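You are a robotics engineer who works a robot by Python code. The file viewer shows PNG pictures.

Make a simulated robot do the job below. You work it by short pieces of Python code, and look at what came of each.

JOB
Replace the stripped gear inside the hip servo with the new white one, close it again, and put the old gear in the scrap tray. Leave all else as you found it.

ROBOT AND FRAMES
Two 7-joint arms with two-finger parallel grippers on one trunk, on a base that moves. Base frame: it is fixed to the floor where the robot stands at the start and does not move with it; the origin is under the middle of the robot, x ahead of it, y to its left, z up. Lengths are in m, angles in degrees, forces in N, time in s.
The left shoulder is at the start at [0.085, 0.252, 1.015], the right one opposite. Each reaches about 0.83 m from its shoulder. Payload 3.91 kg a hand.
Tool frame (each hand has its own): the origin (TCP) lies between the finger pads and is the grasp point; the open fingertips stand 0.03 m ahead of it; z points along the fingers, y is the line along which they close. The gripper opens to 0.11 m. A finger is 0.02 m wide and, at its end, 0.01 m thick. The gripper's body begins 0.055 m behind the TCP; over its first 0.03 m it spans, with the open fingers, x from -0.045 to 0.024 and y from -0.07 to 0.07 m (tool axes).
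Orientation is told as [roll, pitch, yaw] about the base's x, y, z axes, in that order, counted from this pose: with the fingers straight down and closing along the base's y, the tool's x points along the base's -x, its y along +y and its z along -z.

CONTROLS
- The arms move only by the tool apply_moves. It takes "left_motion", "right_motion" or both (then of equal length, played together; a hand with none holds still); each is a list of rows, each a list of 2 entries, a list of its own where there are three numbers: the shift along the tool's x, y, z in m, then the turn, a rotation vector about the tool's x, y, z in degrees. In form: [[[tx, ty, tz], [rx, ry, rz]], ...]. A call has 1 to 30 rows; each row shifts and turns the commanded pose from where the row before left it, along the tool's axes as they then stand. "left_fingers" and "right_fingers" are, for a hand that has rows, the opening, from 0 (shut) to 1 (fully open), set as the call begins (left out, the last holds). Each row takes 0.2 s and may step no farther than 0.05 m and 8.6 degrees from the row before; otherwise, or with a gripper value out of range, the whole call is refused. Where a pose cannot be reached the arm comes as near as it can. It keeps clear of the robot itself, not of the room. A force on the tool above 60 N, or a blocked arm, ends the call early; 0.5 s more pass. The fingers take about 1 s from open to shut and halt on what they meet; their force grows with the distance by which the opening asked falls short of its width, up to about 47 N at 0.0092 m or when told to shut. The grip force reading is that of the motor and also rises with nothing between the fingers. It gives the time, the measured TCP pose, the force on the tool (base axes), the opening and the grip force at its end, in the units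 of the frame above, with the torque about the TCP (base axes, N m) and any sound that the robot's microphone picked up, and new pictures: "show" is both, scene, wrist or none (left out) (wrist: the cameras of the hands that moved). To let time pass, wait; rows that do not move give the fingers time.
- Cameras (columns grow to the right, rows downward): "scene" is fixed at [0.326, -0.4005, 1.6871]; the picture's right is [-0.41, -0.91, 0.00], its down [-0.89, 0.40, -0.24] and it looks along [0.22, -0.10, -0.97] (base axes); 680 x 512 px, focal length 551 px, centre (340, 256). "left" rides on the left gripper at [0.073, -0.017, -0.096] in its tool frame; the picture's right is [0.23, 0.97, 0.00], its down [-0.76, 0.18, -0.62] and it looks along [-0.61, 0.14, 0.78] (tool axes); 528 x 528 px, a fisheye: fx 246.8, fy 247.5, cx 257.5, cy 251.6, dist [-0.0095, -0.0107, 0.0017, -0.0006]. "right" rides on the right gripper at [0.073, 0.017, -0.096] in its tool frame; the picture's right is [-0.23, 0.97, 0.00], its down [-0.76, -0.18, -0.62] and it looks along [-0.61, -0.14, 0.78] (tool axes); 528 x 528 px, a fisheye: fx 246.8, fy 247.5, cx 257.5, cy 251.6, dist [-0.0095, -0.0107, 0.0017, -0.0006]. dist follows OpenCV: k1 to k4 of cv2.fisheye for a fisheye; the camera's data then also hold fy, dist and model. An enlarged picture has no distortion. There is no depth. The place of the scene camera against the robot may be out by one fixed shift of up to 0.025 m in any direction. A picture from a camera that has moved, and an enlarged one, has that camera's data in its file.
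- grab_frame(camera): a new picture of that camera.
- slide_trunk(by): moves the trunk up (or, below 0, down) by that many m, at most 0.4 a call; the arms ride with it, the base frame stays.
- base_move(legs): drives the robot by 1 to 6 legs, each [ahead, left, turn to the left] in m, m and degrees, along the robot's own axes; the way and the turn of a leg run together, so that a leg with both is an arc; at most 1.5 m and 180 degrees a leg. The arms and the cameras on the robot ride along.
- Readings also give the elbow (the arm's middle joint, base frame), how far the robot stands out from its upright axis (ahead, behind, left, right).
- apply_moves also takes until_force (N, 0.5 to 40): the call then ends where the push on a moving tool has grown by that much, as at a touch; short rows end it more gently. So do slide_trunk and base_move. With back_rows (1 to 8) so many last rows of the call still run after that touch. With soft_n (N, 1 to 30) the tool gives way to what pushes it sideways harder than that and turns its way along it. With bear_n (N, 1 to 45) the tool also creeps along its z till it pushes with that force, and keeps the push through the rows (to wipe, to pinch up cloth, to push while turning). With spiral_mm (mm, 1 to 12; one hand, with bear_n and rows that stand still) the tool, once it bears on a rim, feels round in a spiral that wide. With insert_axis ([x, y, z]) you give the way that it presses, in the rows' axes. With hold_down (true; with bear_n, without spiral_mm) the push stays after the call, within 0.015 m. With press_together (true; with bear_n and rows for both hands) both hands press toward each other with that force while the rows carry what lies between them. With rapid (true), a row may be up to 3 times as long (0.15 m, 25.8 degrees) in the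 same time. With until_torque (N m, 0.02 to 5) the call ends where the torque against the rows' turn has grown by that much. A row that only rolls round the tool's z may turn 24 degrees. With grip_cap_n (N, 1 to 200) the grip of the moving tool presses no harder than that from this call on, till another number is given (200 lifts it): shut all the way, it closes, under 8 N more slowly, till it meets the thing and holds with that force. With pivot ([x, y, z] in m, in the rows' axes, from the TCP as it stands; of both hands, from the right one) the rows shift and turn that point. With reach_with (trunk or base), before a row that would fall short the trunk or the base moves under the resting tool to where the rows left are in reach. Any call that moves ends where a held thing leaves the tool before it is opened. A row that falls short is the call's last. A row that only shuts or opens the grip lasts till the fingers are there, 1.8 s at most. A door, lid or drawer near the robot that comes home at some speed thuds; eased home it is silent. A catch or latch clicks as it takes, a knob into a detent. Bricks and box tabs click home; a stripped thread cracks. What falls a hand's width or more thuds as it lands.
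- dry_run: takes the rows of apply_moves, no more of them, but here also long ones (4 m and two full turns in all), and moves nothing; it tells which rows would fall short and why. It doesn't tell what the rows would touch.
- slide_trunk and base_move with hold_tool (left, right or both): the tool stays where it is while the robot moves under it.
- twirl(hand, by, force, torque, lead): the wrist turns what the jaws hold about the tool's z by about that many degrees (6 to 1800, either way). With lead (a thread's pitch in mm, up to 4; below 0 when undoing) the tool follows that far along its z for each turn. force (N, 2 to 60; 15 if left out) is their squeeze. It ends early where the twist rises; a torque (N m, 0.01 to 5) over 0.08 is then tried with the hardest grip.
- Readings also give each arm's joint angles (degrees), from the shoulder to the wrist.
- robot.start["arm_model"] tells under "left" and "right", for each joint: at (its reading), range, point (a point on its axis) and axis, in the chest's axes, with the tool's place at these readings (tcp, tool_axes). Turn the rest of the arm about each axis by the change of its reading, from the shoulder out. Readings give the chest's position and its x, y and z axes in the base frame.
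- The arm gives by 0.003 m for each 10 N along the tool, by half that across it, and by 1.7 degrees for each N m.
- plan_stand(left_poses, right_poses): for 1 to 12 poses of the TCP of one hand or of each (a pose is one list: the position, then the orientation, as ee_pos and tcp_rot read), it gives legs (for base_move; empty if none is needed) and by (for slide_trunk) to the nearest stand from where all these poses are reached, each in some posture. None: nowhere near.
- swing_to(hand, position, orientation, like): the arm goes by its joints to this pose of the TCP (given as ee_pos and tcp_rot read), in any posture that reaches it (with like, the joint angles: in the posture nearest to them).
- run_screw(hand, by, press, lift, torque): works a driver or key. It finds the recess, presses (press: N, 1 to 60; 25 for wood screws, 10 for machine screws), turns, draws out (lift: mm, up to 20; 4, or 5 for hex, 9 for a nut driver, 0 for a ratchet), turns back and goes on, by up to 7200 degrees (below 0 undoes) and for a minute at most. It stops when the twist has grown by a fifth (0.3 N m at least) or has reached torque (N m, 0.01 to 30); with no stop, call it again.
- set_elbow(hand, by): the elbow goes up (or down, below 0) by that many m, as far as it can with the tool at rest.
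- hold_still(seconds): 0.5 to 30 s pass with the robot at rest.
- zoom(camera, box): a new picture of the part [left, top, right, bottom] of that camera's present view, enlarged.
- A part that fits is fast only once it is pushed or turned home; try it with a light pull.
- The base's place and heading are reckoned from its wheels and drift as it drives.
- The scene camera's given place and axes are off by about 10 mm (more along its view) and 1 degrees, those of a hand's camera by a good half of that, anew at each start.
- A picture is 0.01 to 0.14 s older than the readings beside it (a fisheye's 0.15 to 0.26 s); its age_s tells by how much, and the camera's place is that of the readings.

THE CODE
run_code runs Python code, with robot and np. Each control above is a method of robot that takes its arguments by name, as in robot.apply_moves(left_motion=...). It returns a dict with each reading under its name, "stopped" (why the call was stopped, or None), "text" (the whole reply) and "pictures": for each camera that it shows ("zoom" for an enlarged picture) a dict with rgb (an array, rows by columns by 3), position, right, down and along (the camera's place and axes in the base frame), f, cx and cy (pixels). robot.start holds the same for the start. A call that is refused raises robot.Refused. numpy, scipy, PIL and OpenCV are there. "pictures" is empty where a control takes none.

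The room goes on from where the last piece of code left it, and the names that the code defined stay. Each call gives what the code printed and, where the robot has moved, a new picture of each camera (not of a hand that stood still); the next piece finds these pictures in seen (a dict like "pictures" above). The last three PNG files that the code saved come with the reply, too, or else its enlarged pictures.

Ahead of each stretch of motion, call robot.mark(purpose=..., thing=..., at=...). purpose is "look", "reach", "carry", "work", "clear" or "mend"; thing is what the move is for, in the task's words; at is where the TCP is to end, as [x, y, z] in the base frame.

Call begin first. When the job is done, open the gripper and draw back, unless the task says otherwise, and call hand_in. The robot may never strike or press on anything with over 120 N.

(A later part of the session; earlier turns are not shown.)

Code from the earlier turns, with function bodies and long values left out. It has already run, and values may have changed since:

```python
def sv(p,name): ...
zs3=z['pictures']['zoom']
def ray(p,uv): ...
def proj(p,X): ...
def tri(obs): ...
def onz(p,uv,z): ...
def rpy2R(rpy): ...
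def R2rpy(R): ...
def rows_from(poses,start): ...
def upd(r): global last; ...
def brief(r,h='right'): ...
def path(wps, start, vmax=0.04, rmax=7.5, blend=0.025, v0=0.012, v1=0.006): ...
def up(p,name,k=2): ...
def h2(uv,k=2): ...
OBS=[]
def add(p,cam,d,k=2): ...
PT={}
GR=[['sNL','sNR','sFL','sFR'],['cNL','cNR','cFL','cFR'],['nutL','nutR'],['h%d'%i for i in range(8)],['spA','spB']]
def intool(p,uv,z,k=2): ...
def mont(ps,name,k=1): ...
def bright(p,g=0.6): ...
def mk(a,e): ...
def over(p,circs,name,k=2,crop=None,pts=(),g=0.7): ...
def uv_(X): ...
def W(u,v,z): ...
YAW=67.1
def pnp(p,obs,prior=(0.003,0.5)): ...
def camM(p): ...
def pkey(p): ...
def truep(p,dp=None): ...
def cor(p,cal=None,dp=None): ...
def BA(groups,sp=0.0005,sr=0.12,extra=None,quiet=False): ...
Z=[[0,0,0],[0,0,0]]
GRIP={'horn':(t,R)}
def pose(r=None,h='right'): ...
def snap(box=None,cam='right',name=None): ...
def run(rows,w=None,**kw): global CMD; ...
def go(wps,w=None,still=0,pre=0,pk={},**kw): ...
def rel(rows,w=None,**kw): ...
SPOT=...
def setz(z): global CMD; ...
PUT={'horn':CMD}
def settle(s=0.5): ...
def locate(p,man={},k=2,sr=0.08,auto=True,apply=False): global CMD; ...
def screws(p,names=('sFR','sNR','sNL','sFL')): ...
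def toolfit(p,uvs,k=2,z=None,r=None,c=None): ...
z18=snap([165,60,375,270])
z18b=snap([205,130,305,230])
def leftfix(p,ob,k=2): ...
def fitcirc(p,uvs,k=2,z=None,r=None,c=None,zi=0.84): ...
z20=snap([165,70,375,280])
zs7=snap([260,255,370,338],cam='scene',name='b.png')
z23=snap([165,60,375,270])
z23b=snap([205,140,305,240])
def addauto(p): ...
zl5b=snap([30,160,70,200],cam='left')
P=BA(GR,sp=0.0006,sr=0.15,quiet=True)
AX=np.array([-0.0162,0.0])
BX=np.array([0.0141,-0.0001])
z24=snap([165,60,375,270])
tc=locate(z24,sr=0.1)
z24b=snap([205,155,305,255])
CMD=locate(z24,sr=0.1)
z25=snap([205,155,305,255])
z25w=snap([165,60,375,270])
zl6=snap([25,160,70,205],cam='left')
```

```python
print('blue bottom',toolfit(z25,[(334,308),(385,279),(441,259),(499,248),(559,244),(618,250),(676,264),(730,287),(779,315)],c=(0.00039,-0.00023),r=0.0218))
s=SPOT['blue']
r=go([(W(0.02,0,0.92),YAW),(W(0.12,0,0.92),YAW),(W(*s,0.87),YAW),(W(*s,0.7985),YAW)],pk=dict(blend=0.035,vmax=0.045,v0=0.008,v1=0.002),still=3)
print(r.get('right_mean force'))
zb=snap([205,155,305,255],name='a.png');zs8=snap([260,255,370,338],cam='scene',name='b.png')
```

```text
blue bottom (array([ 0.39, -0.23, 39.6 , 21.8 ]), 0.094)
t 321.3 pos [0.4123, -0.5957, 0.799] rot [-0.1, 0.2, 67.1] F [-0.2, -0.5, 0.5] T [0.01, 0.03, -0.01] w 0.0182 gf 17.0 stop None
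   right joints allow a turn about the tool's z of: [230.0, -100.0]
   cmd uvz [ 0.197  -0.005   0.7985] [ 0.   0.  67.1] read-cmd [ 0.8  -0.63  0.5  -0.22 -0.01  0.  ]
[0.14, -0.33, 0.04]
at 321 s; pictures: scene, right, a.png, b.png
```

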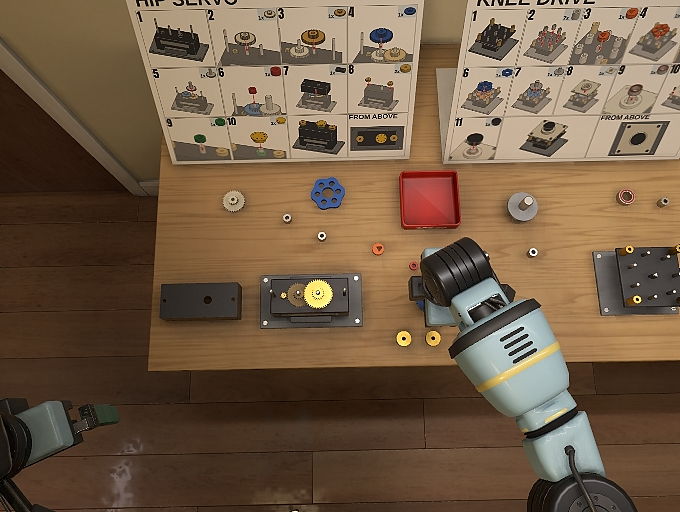

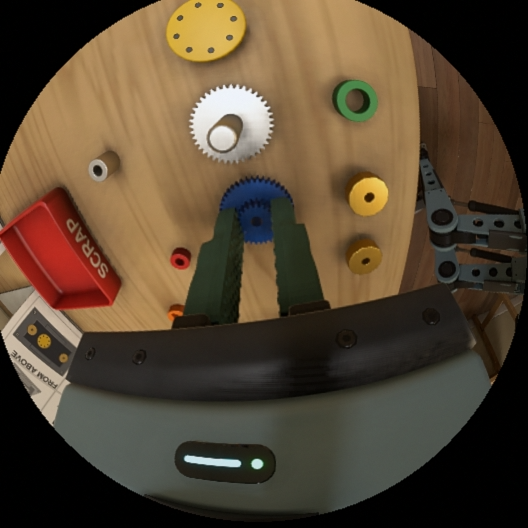

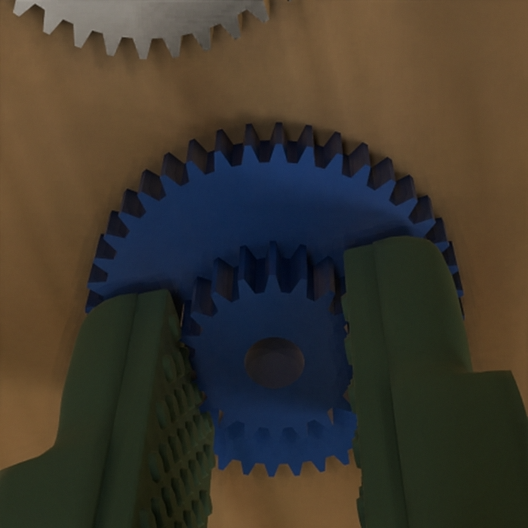

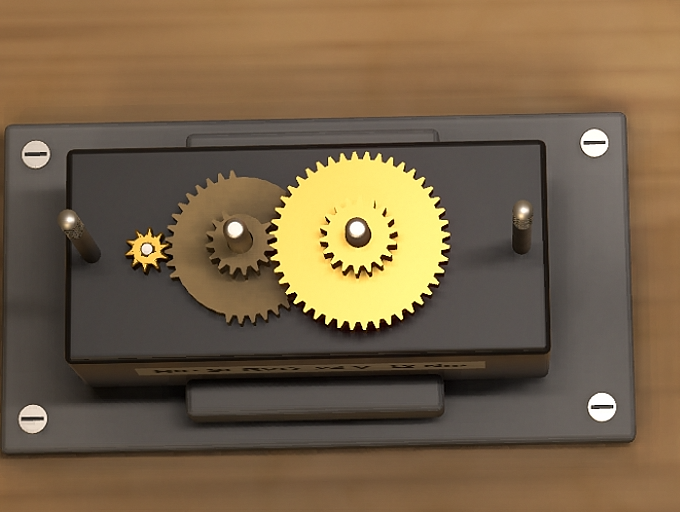

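```python
r=rel([(0,0,0.0012)]);PUT['blue']=CMD
robot.mark(purpose='clear',thing='blue gear',at=list(W(*SPOT['blue'],0.85)))
r=rel([Z],w=0.031,grip_cap_n=200)
robot.mark(purpose='reach',thing='brass gear',at=list(W(*BX,0.8597)))
r=go([(W(*SPOT['blue'],0.875),YAW),(W(0.10,0,0.918),YAW),(W(*BX,0.915),YAW),(W(*BX,0.872),YAW)],pk=dict(blend=0.025,vmax=0.045,v1=0.004),still=3)
z26=snap([165,70,375,280]);tc=locate(z26,sr=0.1);up(z26,'a.png')
z26b=snap([205,150,315,260]);up(z26b,'b.png')
```

```text
t 321.6 pos [0.4123, -0.5957, 0.7989] rot [-0.1, 0.1, 67.1] F [0.6, 0.6, 3.1] T [0.01, -0.01, 0.04] w 0.0182 gf 17.2 stop None
   right joints allow a turn about the tool's z of: [230.0, -100.0]
   cmd uvz [ 0.197  -0.005   0.7973] [ 0.   0.  67.1] read-cmd [ 0.8  -0.63  1.6  -0.13 -0.05  0.  ]
t 322.2 pos [0.4109, -0.5957, 0.7973] rot [-0.1, 0.2, 67.1] F [-0.2, 0.2, 0.4] T [-0.01, -0.01, 0.04] w 0.0311 gf 0.0 stop None
   right joints allow a turn about the tool's z of: [230.0, -100.0]
   cmd uvz [ 0.197  -0.005   0.7973] [ 0.   0.  67.1] read-cmd [-0.6  -0.63  0.   -0.22 -0.01  0.  ]
t 324.9 pos [0.4868, -0.4283, 0.8712] rot [-0.1, 0.2, 67.1] F [0.5, 0.2, 0.3] T [-0.01, -0.02, 0.0] w 0.0311 gf 0.1 stop None
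   right joints allow a turn about the tool's z of: [200.0, -130.0]
   cmd uvz [ 0.0141 -0.0001  0.872 ] [ 0.   0.  67.1] read-cmd [-0.38  0.19 -0.8  -0.22 -0.01  0.  ]
locate ['sFR', 'sNR'] d uvz mm [0.06 0.34 0.21] deg [-0.    0.   -0.03] rms px 0.14
at 325 s; pictures: scene, right, a.png, b.png
```

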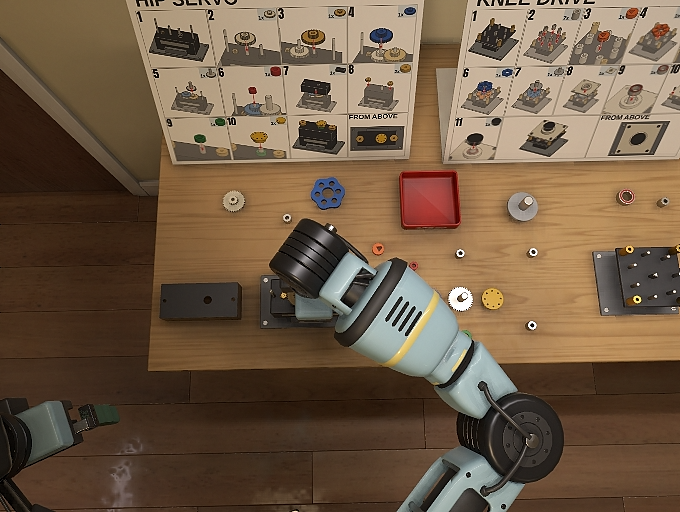

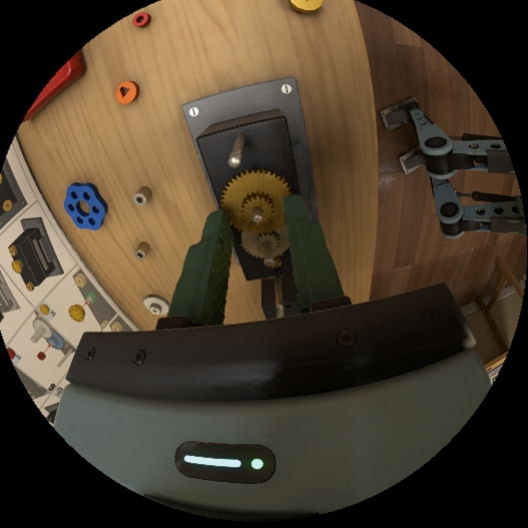

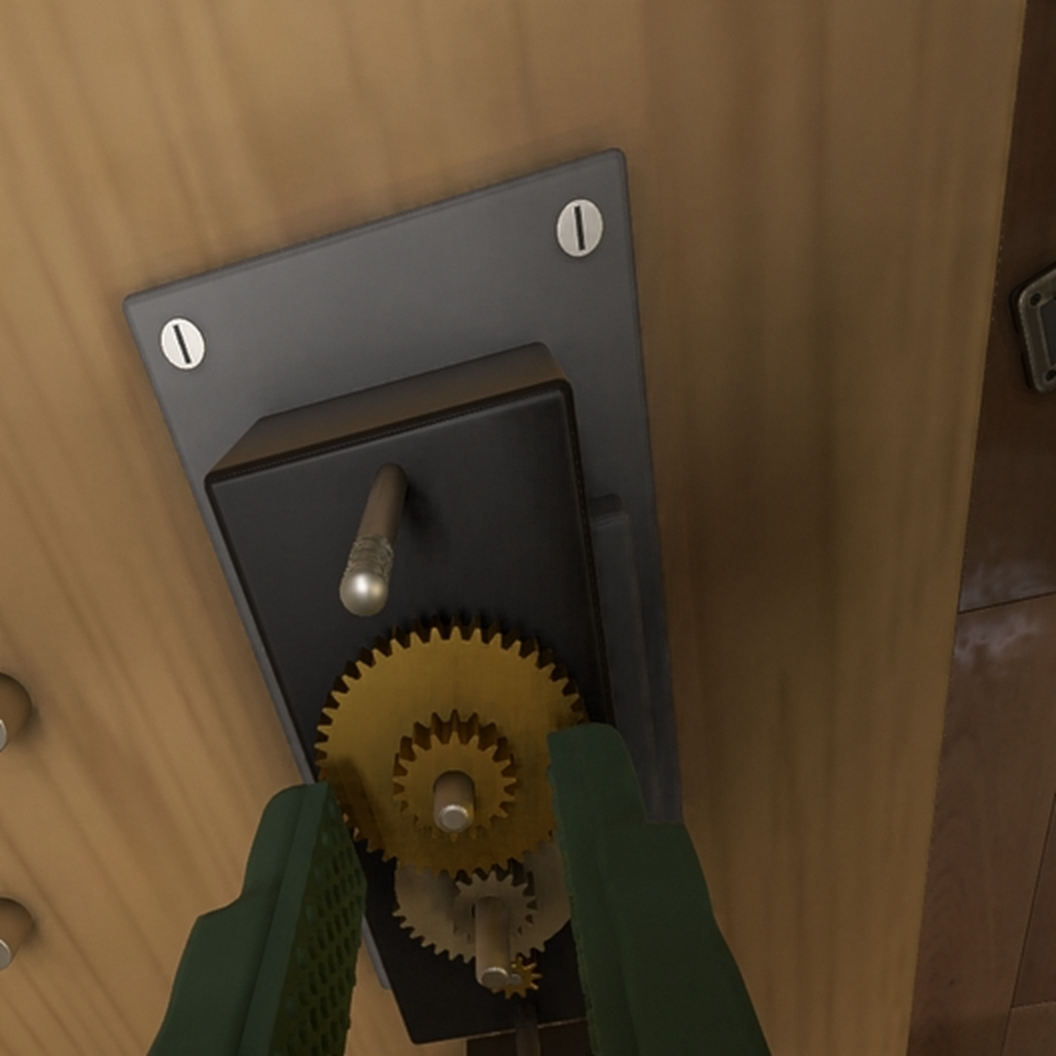

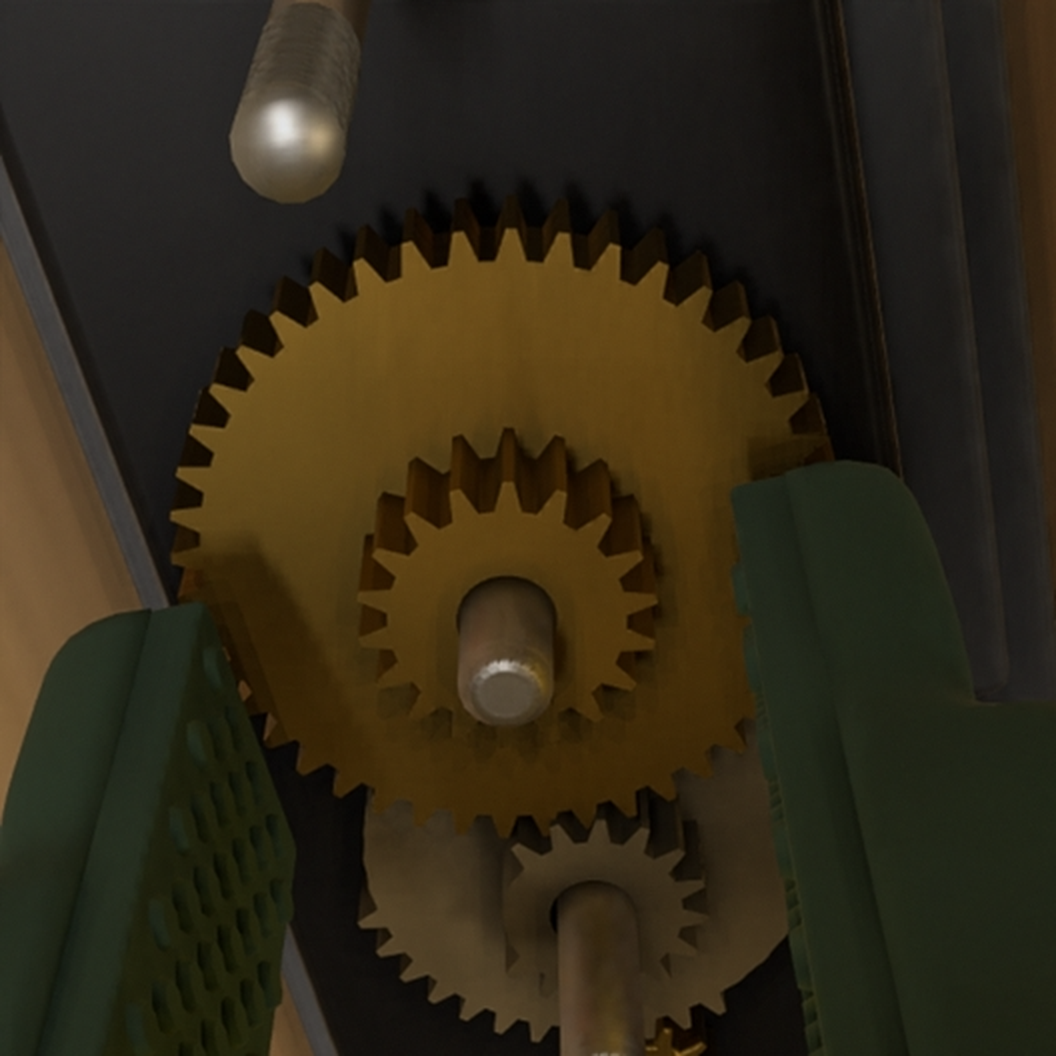

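```python
ZT=0.7585
tc=locate(z26,dict(studR=(364,589),pinB=(452,816),pinA=(494,977)),sr=0.15,apply=True);z26b['tcp']=tc
bw=[(171,517),(177,472),(190,429),(210,388),(238,349),(272,314),(311,284),(358,260),(408,242),(459,232),(511,228),(563,233),(614,244),(661,262),(705,288),(744,318),(779,355),(807,395),(463,833),(503,838),(547,835),(589,828),(630,816)]
f=fitcirc(z26b,bw,c=BX,zi=0.826);print('brass wheel',f)
print('brass pin',fitcirc(z26b,[(359,597),(375,552),(408,514),(455,490),(508,482),(562,491),(608,517),(641,555),(655,601),(651,646),(632,688),(598,720),(361,642),(380,684),(414,717)],c=BX,zi=0.834))
print('white pinion',fitcirc(z26b,[(515,846),(555,825),(600,821),(645,828),(683,852),(703,886),(707,920),(698,950),(670,978)],c=AX,zi=0.827))
print('white wheel',fitcirc(z26b,[(361,924),(381,955),(404,979),(433,1000),(464,1019),(500,1032),(538,1040),(686,1028),(721,1014)],c=AX,zi=0.82))
zt=f['z']+0.001+0.0322;print(zt)
r=go([(W(*BX,zt),YAW)],pk=dict(v0=0.004,v1=0.003))
r=rel([Z,Z,Z],w=0,grip_cap_n=20)
z27=snap([165,70,375,280]);CMD=locate(z27,sr=0.1);GRIP['brass']=CMD
z27b=snap([205,155,305,255]);up(z27b,'a.png')
```

```text
locate ['studR', 'pinB', 'pinA', 'sFR', 'sNR'] d uvz mm [-0.15  0.22  0.02] deg [-0.12 -0.02 -0.07] rms px 0.16
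brass wheel {'c': array([ 0.0141, -0.0001]), 'z': 0.8267, 'r': 0.02293, 'rms': 0.082, 'ang': array([  68.1,   59.7,   51.5,   43.3,   35. ,   26.8,   18.7,   10.2,    1.8,   -6.3,  -14.4,  -22.5,  -30.6,  -38.5,  -46.7,  -54.8,  -63.3,
        -71.7,  158.7,  166.3,  174.5, -177.5, -169.5])}
brass pin {'c': array([ 0.0141, -0.0001]), 'z': 0.83462, 'r': 0.00981, 'rms': 0.14, 'ang': array([  66.7,   46. ,   25.4,    5.1,  -14.8,  -35. ,  -55.1,  -75.1,  -95.3, -114.8, -134.6, -153.9,   86.7,  107.1,  127.3])}
white pinion {'c': array([-0.0162,  0.    ]), 'z': 0.82753, 'r': 0.00869, 'rms': 0.103, 'ang': array([  30.9,    7.8,  -14.3,  -37.1,  -61.4,  -85.4, -107.4, -127. , -149.8])}
white wheel {'c': array([-0.0162,  0.    ]), 'z': 0.81952, 'r': 0.02004, 'rms': 0.05, 'ang': array([  97.6,  107.8,  116.7,  126.1,  135.5,  145.1,  154.6, -168.7, -159.3])}
0.8599
t 325.6 pos [0.4867, -0.4284, 0.8602] rot [-0.1, 0.2, 67.1] F [0.4, 0.2, -0.7] T [0.0, 0.0, -0.01] w 0.0311 gf 0.2 stop None
   right joints allow a turn about the tool's z of: [200.0, -130.0]
   cmd uvz [ 0.0141 -0.0001  0.8599] [ 0.   0.  67.1] read-cmd [-0.48  0.09  0.3  -0.22 -0.01  0.  ]
t 327.2 pos [0.4866, -0.4284, 0.8602] rot [-0.1, 0.2, 67.1] F [0.3, -0.4, -1.0] T [0.01, 0.02, 0.03] w 0.0162 gf 17.9 stop None
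   right joints allow a turn about the tool's z of: [200.0, -130.0]
   cmd uvz [ 0.0141 -0.0001  0.8599] [ 0.   0.  67.1] read-cmd [-0.58  0.09  0.3  -0.22 -0.01  0.  ]
locate ['sFR', 'sNR'] d uvz mm [ 0.35 -0.05  0.22] deg [-0.    0.   -0.04] rms px 0.14
at 327 s; pictures: scene, right, a.png
```

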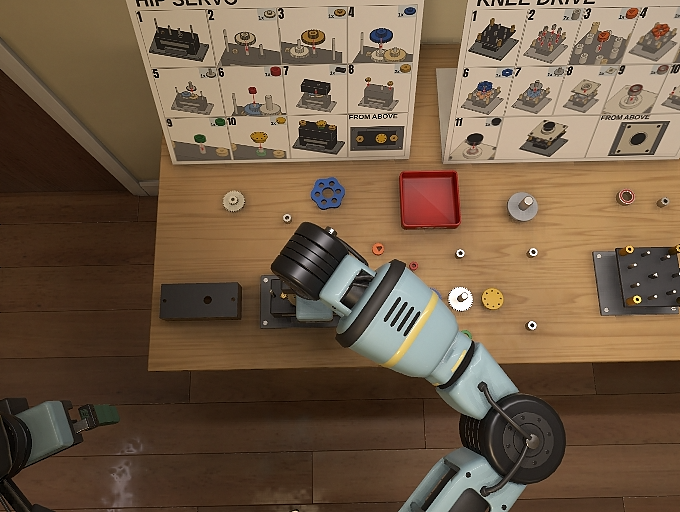

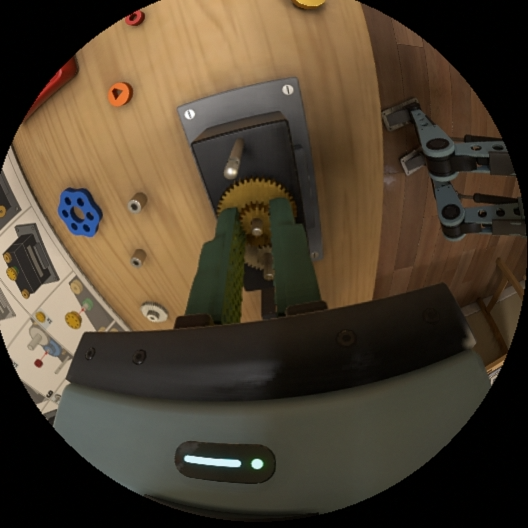

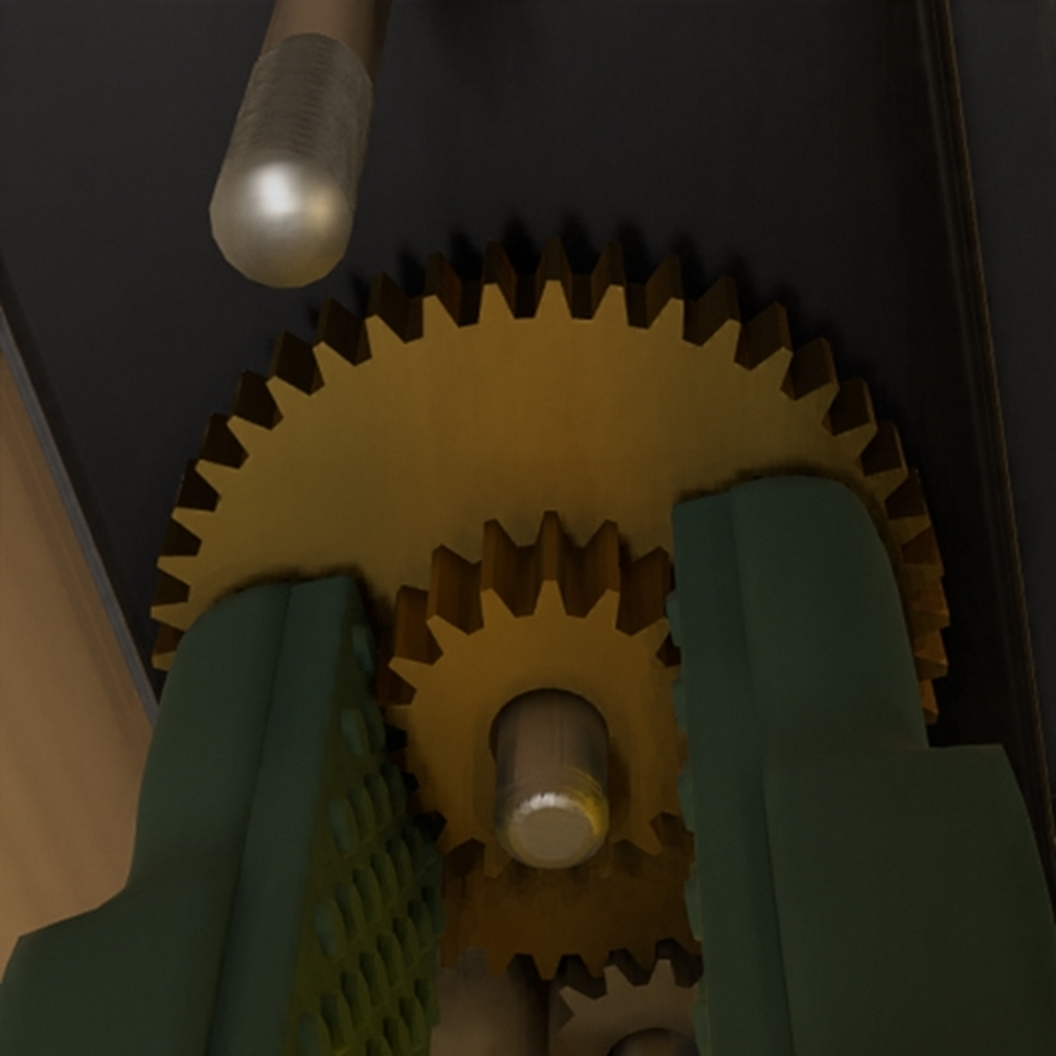

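```python
z27b['tcp']=CMD
robot.mark(purpose='carry',thing='brass gear: lift it off and set it on the table',at=list(W(*SPOT['brass'],0.798)))
r=rel([(0,0,-0.002),(0,0,-0.003)]+[(0,0,-0.005)]*5,until_force=8)
if not r['stopped']:
    s=SPOT['brass'];t=CMD[0]
    r=go([(np.r_[t[:2],0.922],YAW),(W(0.115,0,0.922),YAW),(W(*s,0.87),YAW),(W(*s,0.7978),YAW)],pk=dict(blend=0.016,vmax=0.04,v0=0.008,v1=0.002),still=3)
    print(r.get('right_mean force'))
zbr=snap([205,155,305,255]);up(zbr,'a.png');zs9=snap([260,255,370,338],cam='scene',name='b.png')
zl7=snap([25,160,70,205],cam='left');up(zl7,'c.png')
```

```text
t 329.0 pos [0.4866, -0.428, 0.891] rot [-0.1, 0.1, 67.1] F [0.1, 0.7, -1.5] T [0.0, 0.01, -0.01] w 0.0162 gf 17.6 stop None
   right joints allow a turn about the tool's z of: [200.0, -130.0]
   cmd uvz [ 0.0145 -0.0001  0.8901] [ 0.0016  0.0009 67.063 ] read-cmd [-0.4   0.8   0.88 -0.13 -0.05  0.04]
t 331.7 pos [0.434, -0.5445, 0.797] rot [-0.1, 0.2, 67.1] F [0.9, -0.3, -0.9] T [-0.03, 0.01, -0.01] w 0.0162 gf 18.1 stop None
   right joints allow a turn about the tool's z of: [220.0, -110.0]
   cmd uvz [ 0.143  -0.005   0.7978] [ 0.   0.  67.1] read-cmd [ 1.49  0.83 -0.8  -0.22 -0.01  0.  ]
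[-0.35, -0.09, -0.41]
at 332 s; pictures: scene, right, a.png, b.png, c.png
```

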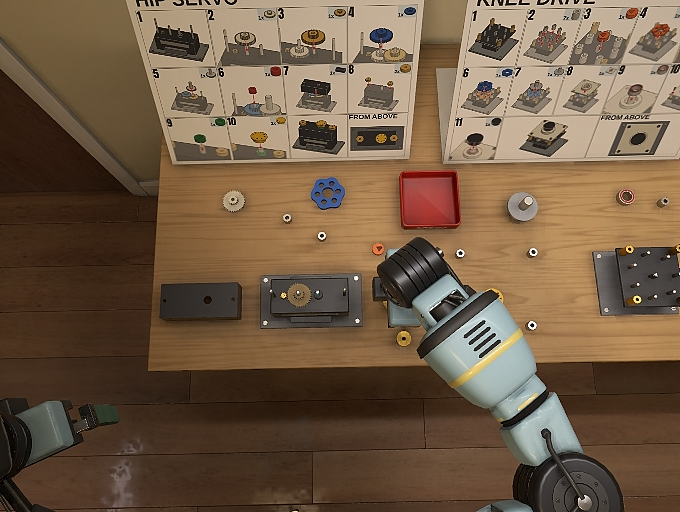

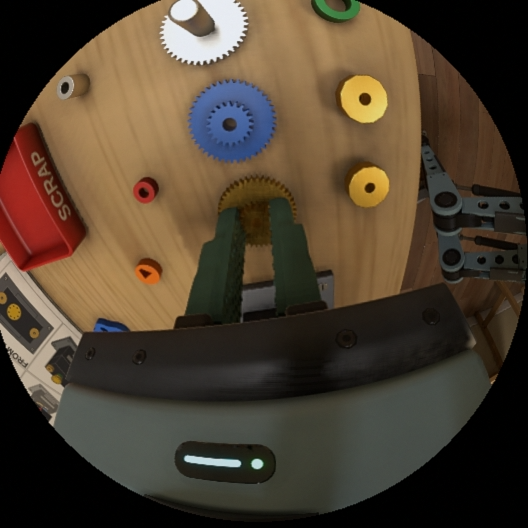

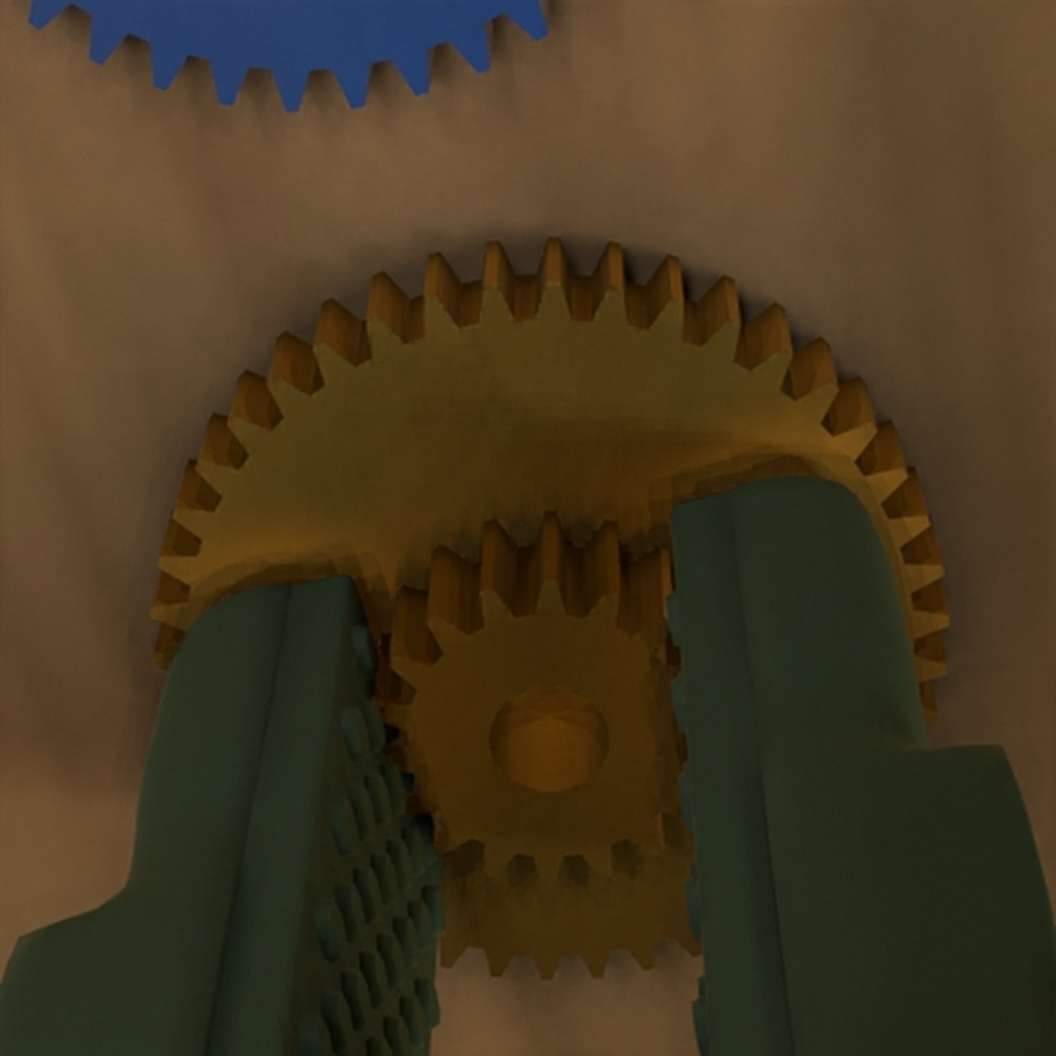

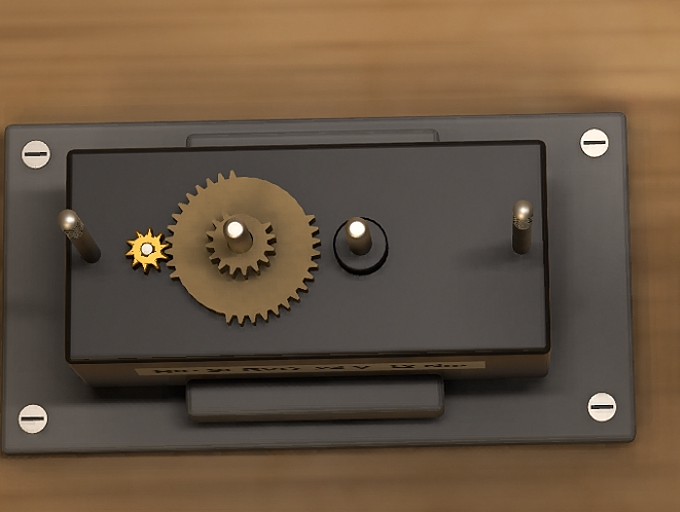

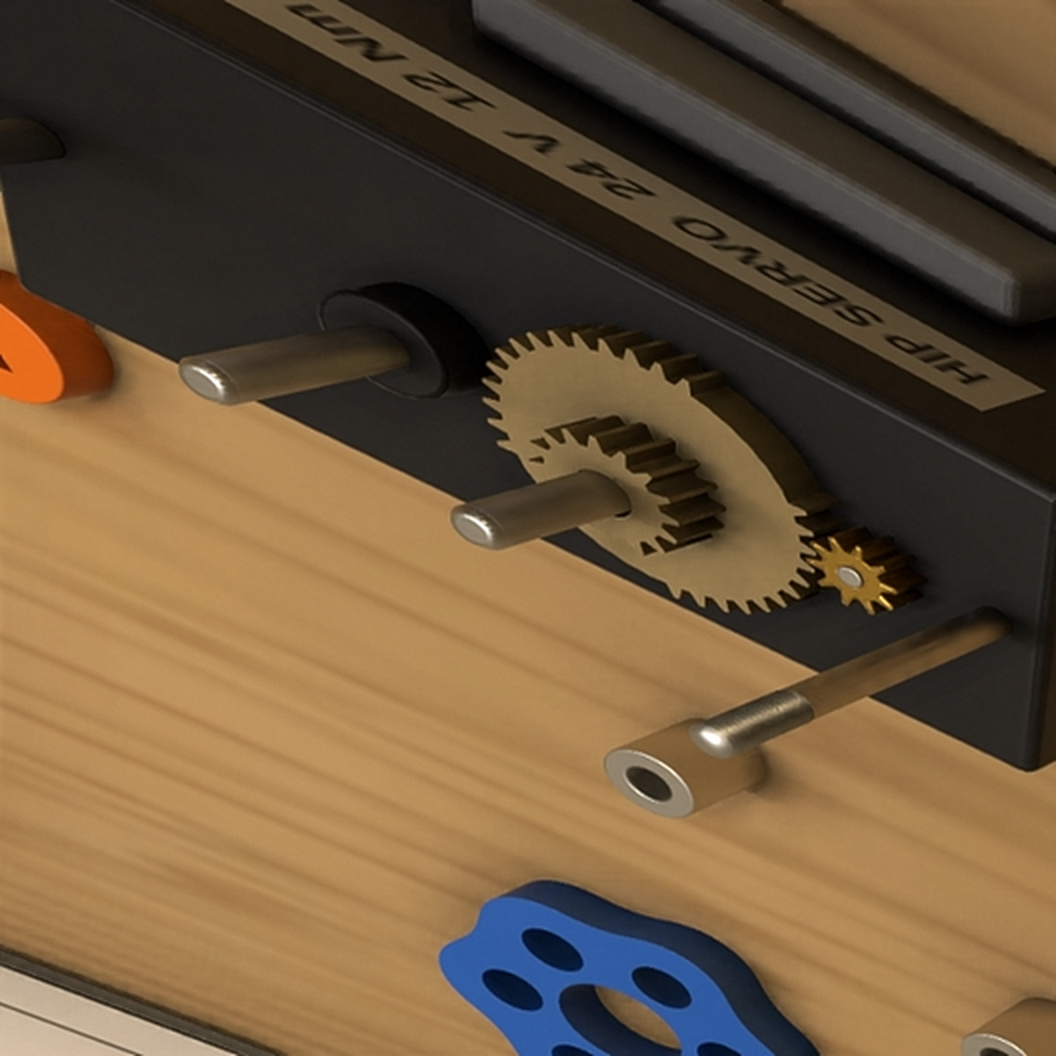

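```python
PUT['brass']=CMD
robot.mark(purpose='clear',thing='brass gear',at=list(W(*SPOT['brass'],0.85)))
r=rel([Z],w=0.029,grip_cap_n=200)
robot.mark(purpose='reach',thing='stripped gear',at=list(W(*AX,0.8533)))
r=go([(W(*SPOT['brass'],0.885),YAW),(W(0.095,0,0.918),YAW),(W(*AX,0.915),YAW),(W(*AX,0.866),YAW)],pk=dict(blend=0.025,vmax=0.045,v1=0.004),still=3)
z28=snap([165,60,375,270]);tc=locate(z28,sr=0.1);up(z28,'a.png')
z28b=snap([205,155,315,265]);up(z28b,'b.png')
```

```text
t 332.3 pos [0.4341, -0.5444, 0.7971] rot [-0.1, 0.2, 67.1] F [0.1, -0.5, 0.1] T [0.01, 0.01, 0.0] w 0.0292 gf 0.1 stop None
   right joints allow a turn about the tool's z of: [220.0, -110.0]
   cmd uvz [ 0.143  -0.005   0.7978] [ 0.   0.  67.1] read-cmd [ 1.59  0.93 -0.7  -0.22 -0.01  0.  ]
t 335.0 pos [0.4991, -0.4014, 0.8666] rot [-0.1, 0.2, 67.0] F [-0.4, 0.8, -0.4] T [-0.02, 0.03, 0.04] w 0.0292 gf 0.0 stop None
   right joints allow a turn about the tool's z of: [200.0, -140.0]
   cmd uvz [-0.0162 -0.      0.866 ] [ 0.   0.  67.1] read-cmd [ 0.04 -0.78  0.6  -0.22 -0.01 -0.1 ]
locate ['sFR', 'sNR'] d uvz mm [ 0.72  0.3  -0.25] deg [-0.   -0.01 -0.05] rms px 0.16
at 335 s; pictures: scene, right, a.png, b.png
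```

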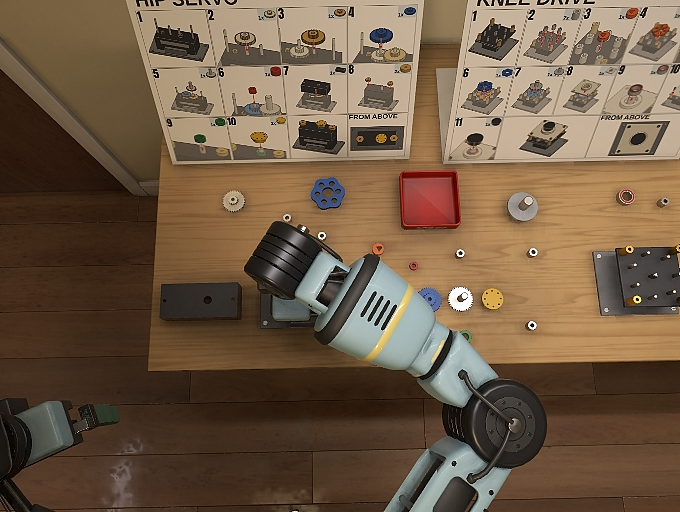

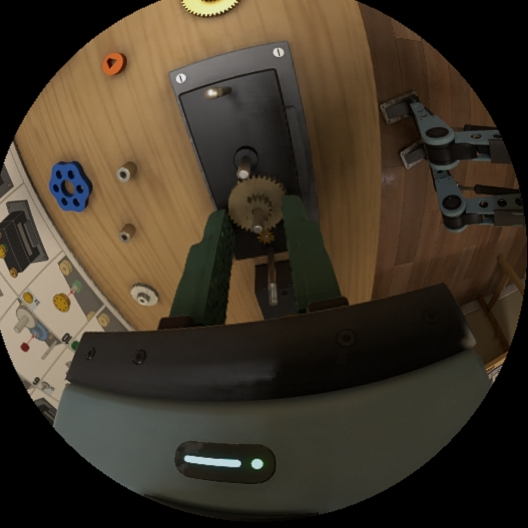

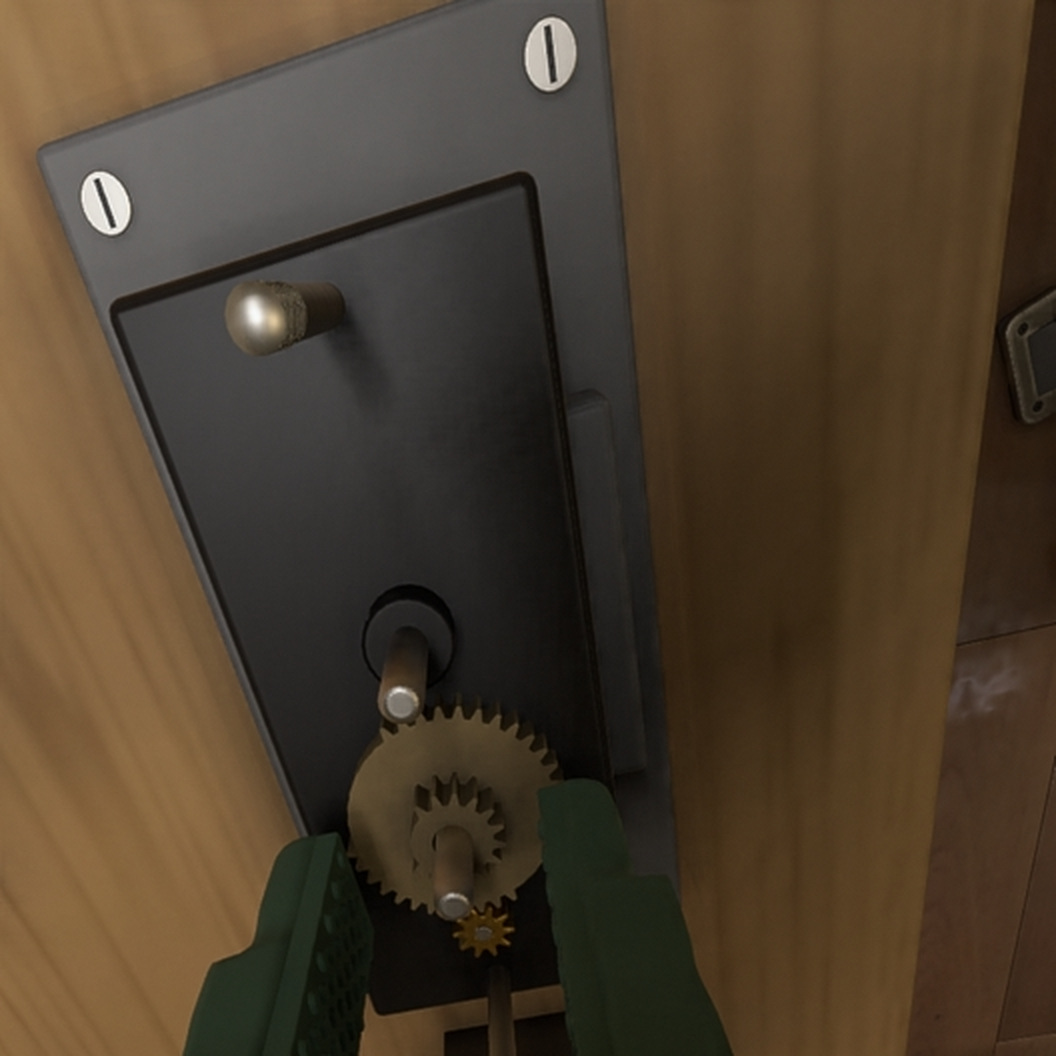

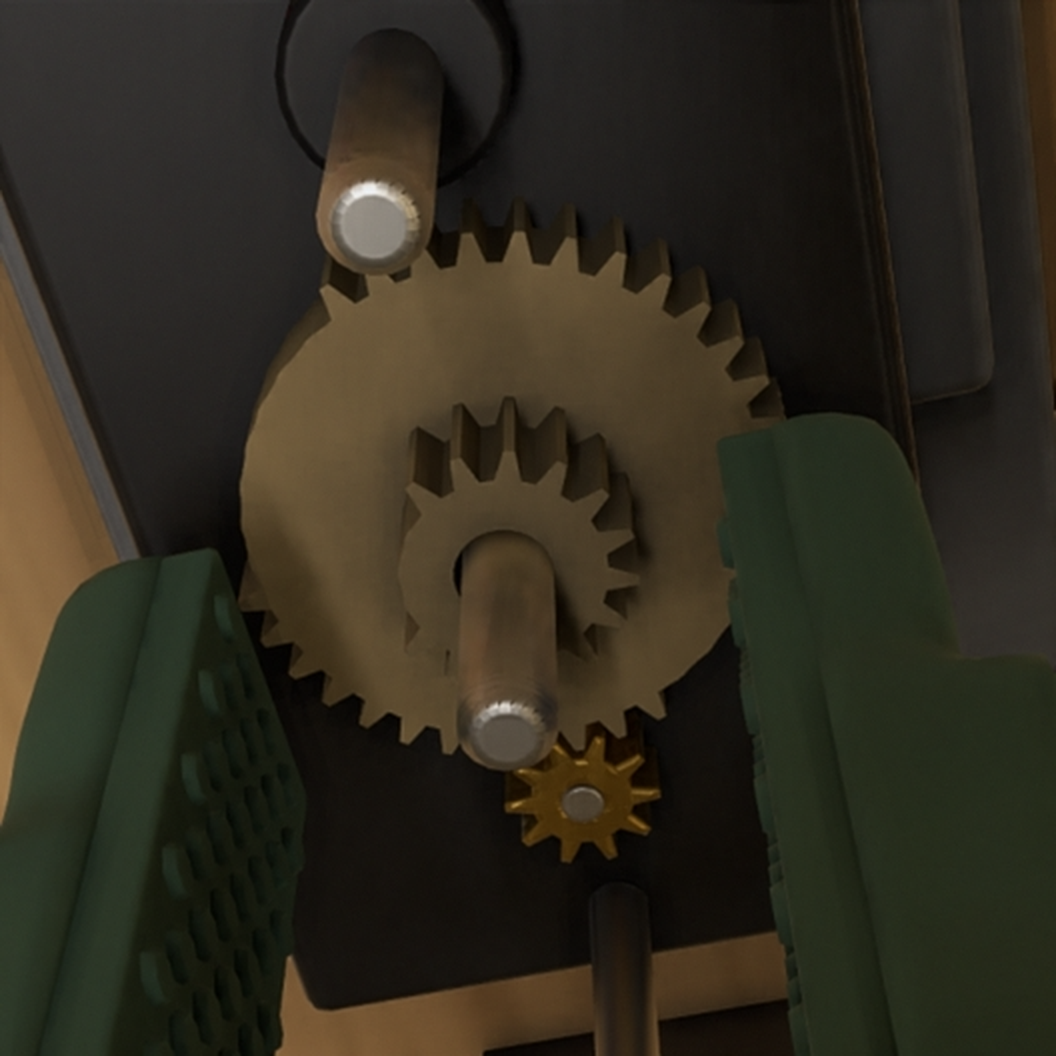

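```python
ob=dict(studR=(257,318),pinB=(400,703),pinA=(453,906))
tc=locate(z28,ob,sr=0.15,apply=True);z28b['tcp']=tc
addauto(z28);add(z28,'right',ob);add(z28b,'right',dict(pinA=(506,739),pinB=(375,224)))
f=fitcirc(z28b,[(323,288),(468,235),(518,231),(571,237),(621,252),(667,274),(707,303),(741,339),(768,378),(240,606),(265,643),(294,675),(327,703),(364,725),(404,741),(447,753),(579,750),(620,736),(659,716)],c=AX,zi=0.82);print('old wheel',f)
print('old pinion',fitcirc(z28b,[(409,486),(455,459),(508,451),(563,463),(606,491),(632,534),(638,579),(623,622),(591,658),(408,655)],c=AX,zi=0.827))
print('motor',fitcirc(z28b,[(505,808),(525,843),(566,862),(612,858),(648,832),(661,794),(643,758),(599,738),(516,772)],z=0.8215))
zt=0.8533
r=go([(W(*AX,zt),YAW)],pk=dict(v0=0.004,v1=0.003))
r=rel([Z,Z,Z],w=0,grip_cap_n=20)
z29=snap([165,60,375,270]);CMD=locate(z29,sr=0.1);GRIP['old']=CMD
z29b=snap([205,155,305,255]);up(z29b,'a.png')
sc=cor(zs3|{'cam':'scene'})
for uv in((137,74),(331,71),(342,254),(146,260)): print('tray rim',uv_(onz(sc,uv,0.78)))
```

```text
locate ['studR', 'pinB', 'pinA', 'sFR', 'sNR'] d uvz mm [ 0.52  0.31 -0.62] deg [-0.13  0.01 -0.09] rms px 0.17
old wheel {'c': array([-0.0162,  0.    ]), 'z': 0.81945, 'r': 0.01992, 'rms': 0.118, 'ang': array([  22.6,   -6.1,  -15.2,  -24.8,  -34.4,  -43.9,  -53.3,  -63. ,  -72.7,   97.1,  106.8,  116.2,  125.6,  134.9,  144.1,  153.6, -178.1,
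       -168.7, -159.1])}
old pinion {'c': array([-0.0162,  0.    ]), 'z': 0.82721, 'r': 0.00873, 'rms': 0.19, 'ang': array([  31.5,    8.7,  -13.6,  -37.3,  -59.9,  -83.7, -106.2, -128.9, -152.4,  119.6])}
motor {'c': array([-0.0393, -0.0003]), 'z': 0.8215, 'r': 0.00573, 'rms': 0.057, 'ang': array([  82.6,  118.5,  154.8, -169.7, -133. ,  -96.7,  -61.2,  -23.8,   48.8])}
t 335.9 pos [0.499, -0.3998, 0.8538] rot [0.0, -0.2, 67.5] F [-0.4, 0.1, 0.2] T [0.0, 0.01, -0.01] w 0.0292 gf 0.0 stop None
   right joints allow a turn about the tool's z of: [200.0, -140.0]
   cmd uvz [-0.0162 -0.      0.8533] [ 0.   0.  67.1] read-cmd [-0.06  0.82  0.5   0.18 -0.08  0.4 ]
t 337.4 pos [0.4989, -0.3998, 0.8538] rot [0.0, -0.2, 67.5] F [-0.1, -0.2, 0.6] T [-0.03, 0.04, 0.0] w 0.014 gf 16.7 stop None
   right joints allow a turn about the tool's z of: [200.0, -140.0]
   cmd uvz [-0.0162 -0.      0.8533] [ 0.   0.  67.1] read-cmd [-0.16  0.82  0.5   0.18 -0.08  0.4 ]
locate ['sFR', 'sNR'] d uvz mm [-0.95 -0.14  0.64] deg [0.01 0.03 0.22] rms px 0.62
tray rim [0.1592 0.2209 0.78  ]
tray rim [0.2589 0.2201 0.78  ]
tray rim [0.2571 0.122  0.78  ]
tray rim [0.1587 0.1213 0.78  ]
at 337 s; pictures: scene, right, a.png
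```

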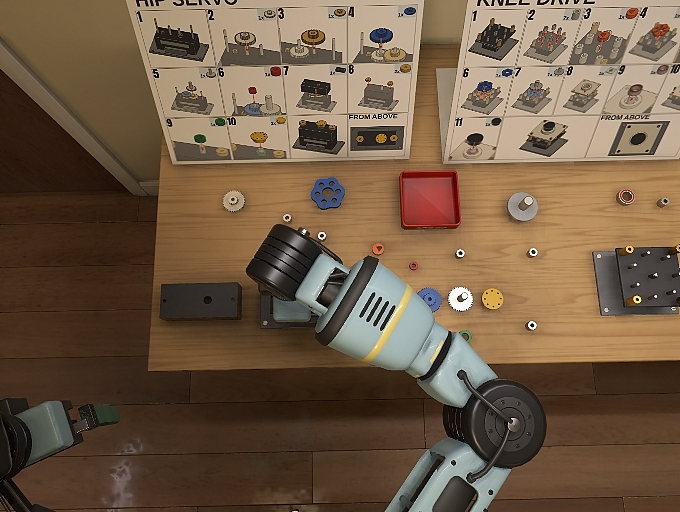

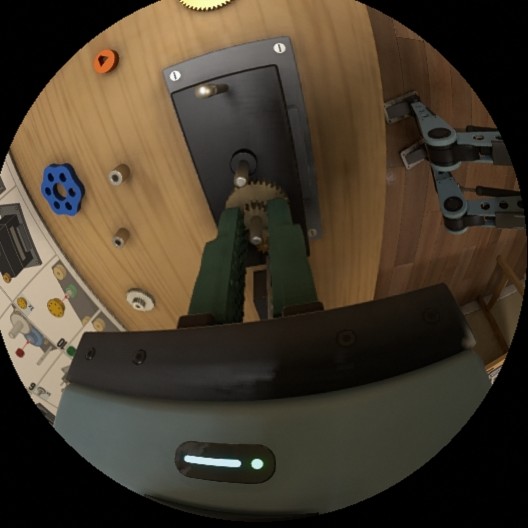

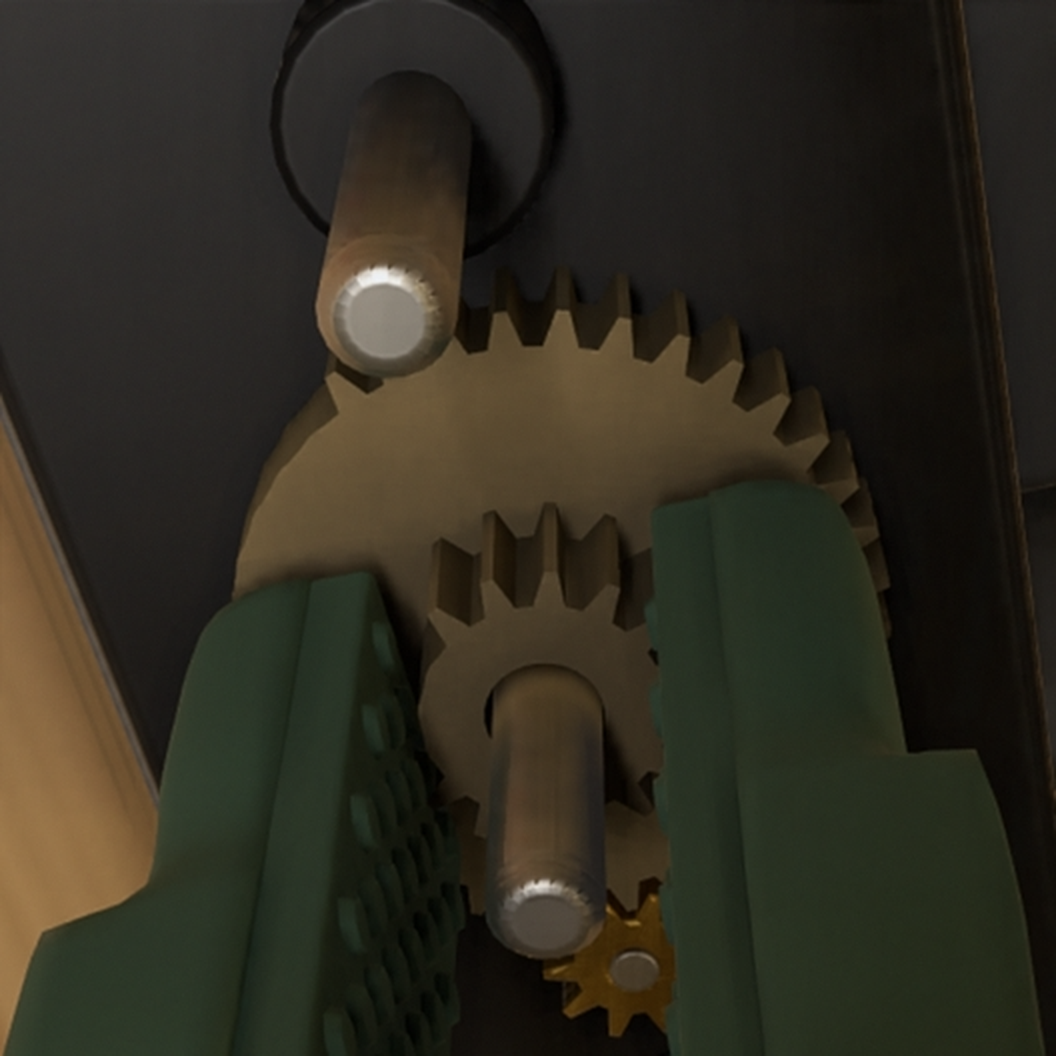

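```python
CMD=locate(z29,dict(),sr=0.25);tc=locate(z29b,dict(pinA=(546,922),pinB=(385,318)),auto=False,sr=0.01)
z29['tcp']=CMD;z29b['tcp']=CMD
robot.mark(purpose='carry',thing='stripped gear to the scrap tray',at=list(W(0.208,0.163,0.801)))
r=rel([(0,0,-0.002),(0,0,-0.003)]+[(0,0,-0.005)]*7,until_force=8)
if not r['stopped']:
    t=CMD[0];s=(0.208,0.163)
    r=go([(np.r_[t[:2],0.92],YAW),(W(0.10,0.085,0.92),YAW),(W(*s,0.88),YAW),(W(*s,0.81),YAW)],pk=dict(blend=0.03,vmax=0.045,v0=0.008,v1=0.004))
    z0=r['right_ee_pos'][2];zc0=CMD[0][2]
    r=rel([(0,0,0.002)]*7,until_force=2.0)
    setz(zc0+r['right_ee_pos'][2]-z0);print(CMD[0]);settle()
ztr=snap([130,90,390,350],name='a.png');zs10=snap([260,255,370,338],cam='scene',name='b.png')
zs11=snap([215,185,255,215],cam='scene',name='c.png')
```

```text
locate ['sFR', 'sNR'] d uvz mm [-0.95 -0.38  0.59] deg [0.03 0.05 0.41] rms px 0.19
locate ['pinA', 'pinB'] d uvz mm [ 0.31  0.1  -0.39] deg [ 0.  0. -0.] rms px 0.08
t 339.6 pos [0.499, -0.4004, 0.894] rot [0.0, -0.2, 67.5] F [-0.2, 0.0, 0.2] T [0.01, 0.0, 0.01] w 0.014 gf 17.1 stop None
   right joints allow a turn about the tool's z of: [200.0, -140.0]
   cmd uvz [-0.0171 -0.0003  0.8939] [ 0.0589 -0.0041 67.5103] read-cmd [-0.12 -0.79  0.11  0.16 -0.13 -0.01]
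t 342.6 pos [0.5616, -0.6715, 0.8094] rot [0.0, -0.2, 66.9] F [0.5, 0.5, -0.1] T [0.04, 0.0, 0.01] w 0.014 gf 17.3 stop None
   right joints allow a turn about the tool's z of: [260.0, -80.0]
   cmd uvz [0.208 0.163 0.81 ] [ 0.   0.  67.1] read-cmd [-0.38 -0.93 -0.6   0.18 -0.08 -0.2 ]
t 344.2 pos [0.5602, -0.6722, 0.8018] rot [0.1, -0.2, 67.0] F [-0.1, 0.4, 0.3] T [0.02, 0.0, 0.02] w 0.014 gf 17.5 stop stopped in row 6 (right hand): the force on the tool changed by as much as was asked; the commanded pose now lies on the row's line, as far along as the tool got
   right joints allow a turn about the tool's z of: [260.0, -80.0] | stopped in row 6 (right hand): the force on the tool changed by as much as was asked; the commanded pose now lies on the row's line, as far along as the tool got
   cmd uvz [0.208 0.163 0.796] [ 0.   0.  67.1] read-cmd [-1.78 -1.63  5.8   0.22  0.01 -0.1 ]
[ 0.562  -0.6706  0.8024]
F [-0.6, 0.1, 0.4] T [-0.01, 0.03, 0.03] [0.5601, -0.6724, 0.8018] w 0.014
at 345 s; pictures: scene, right, a.png, b.png, c.png
```

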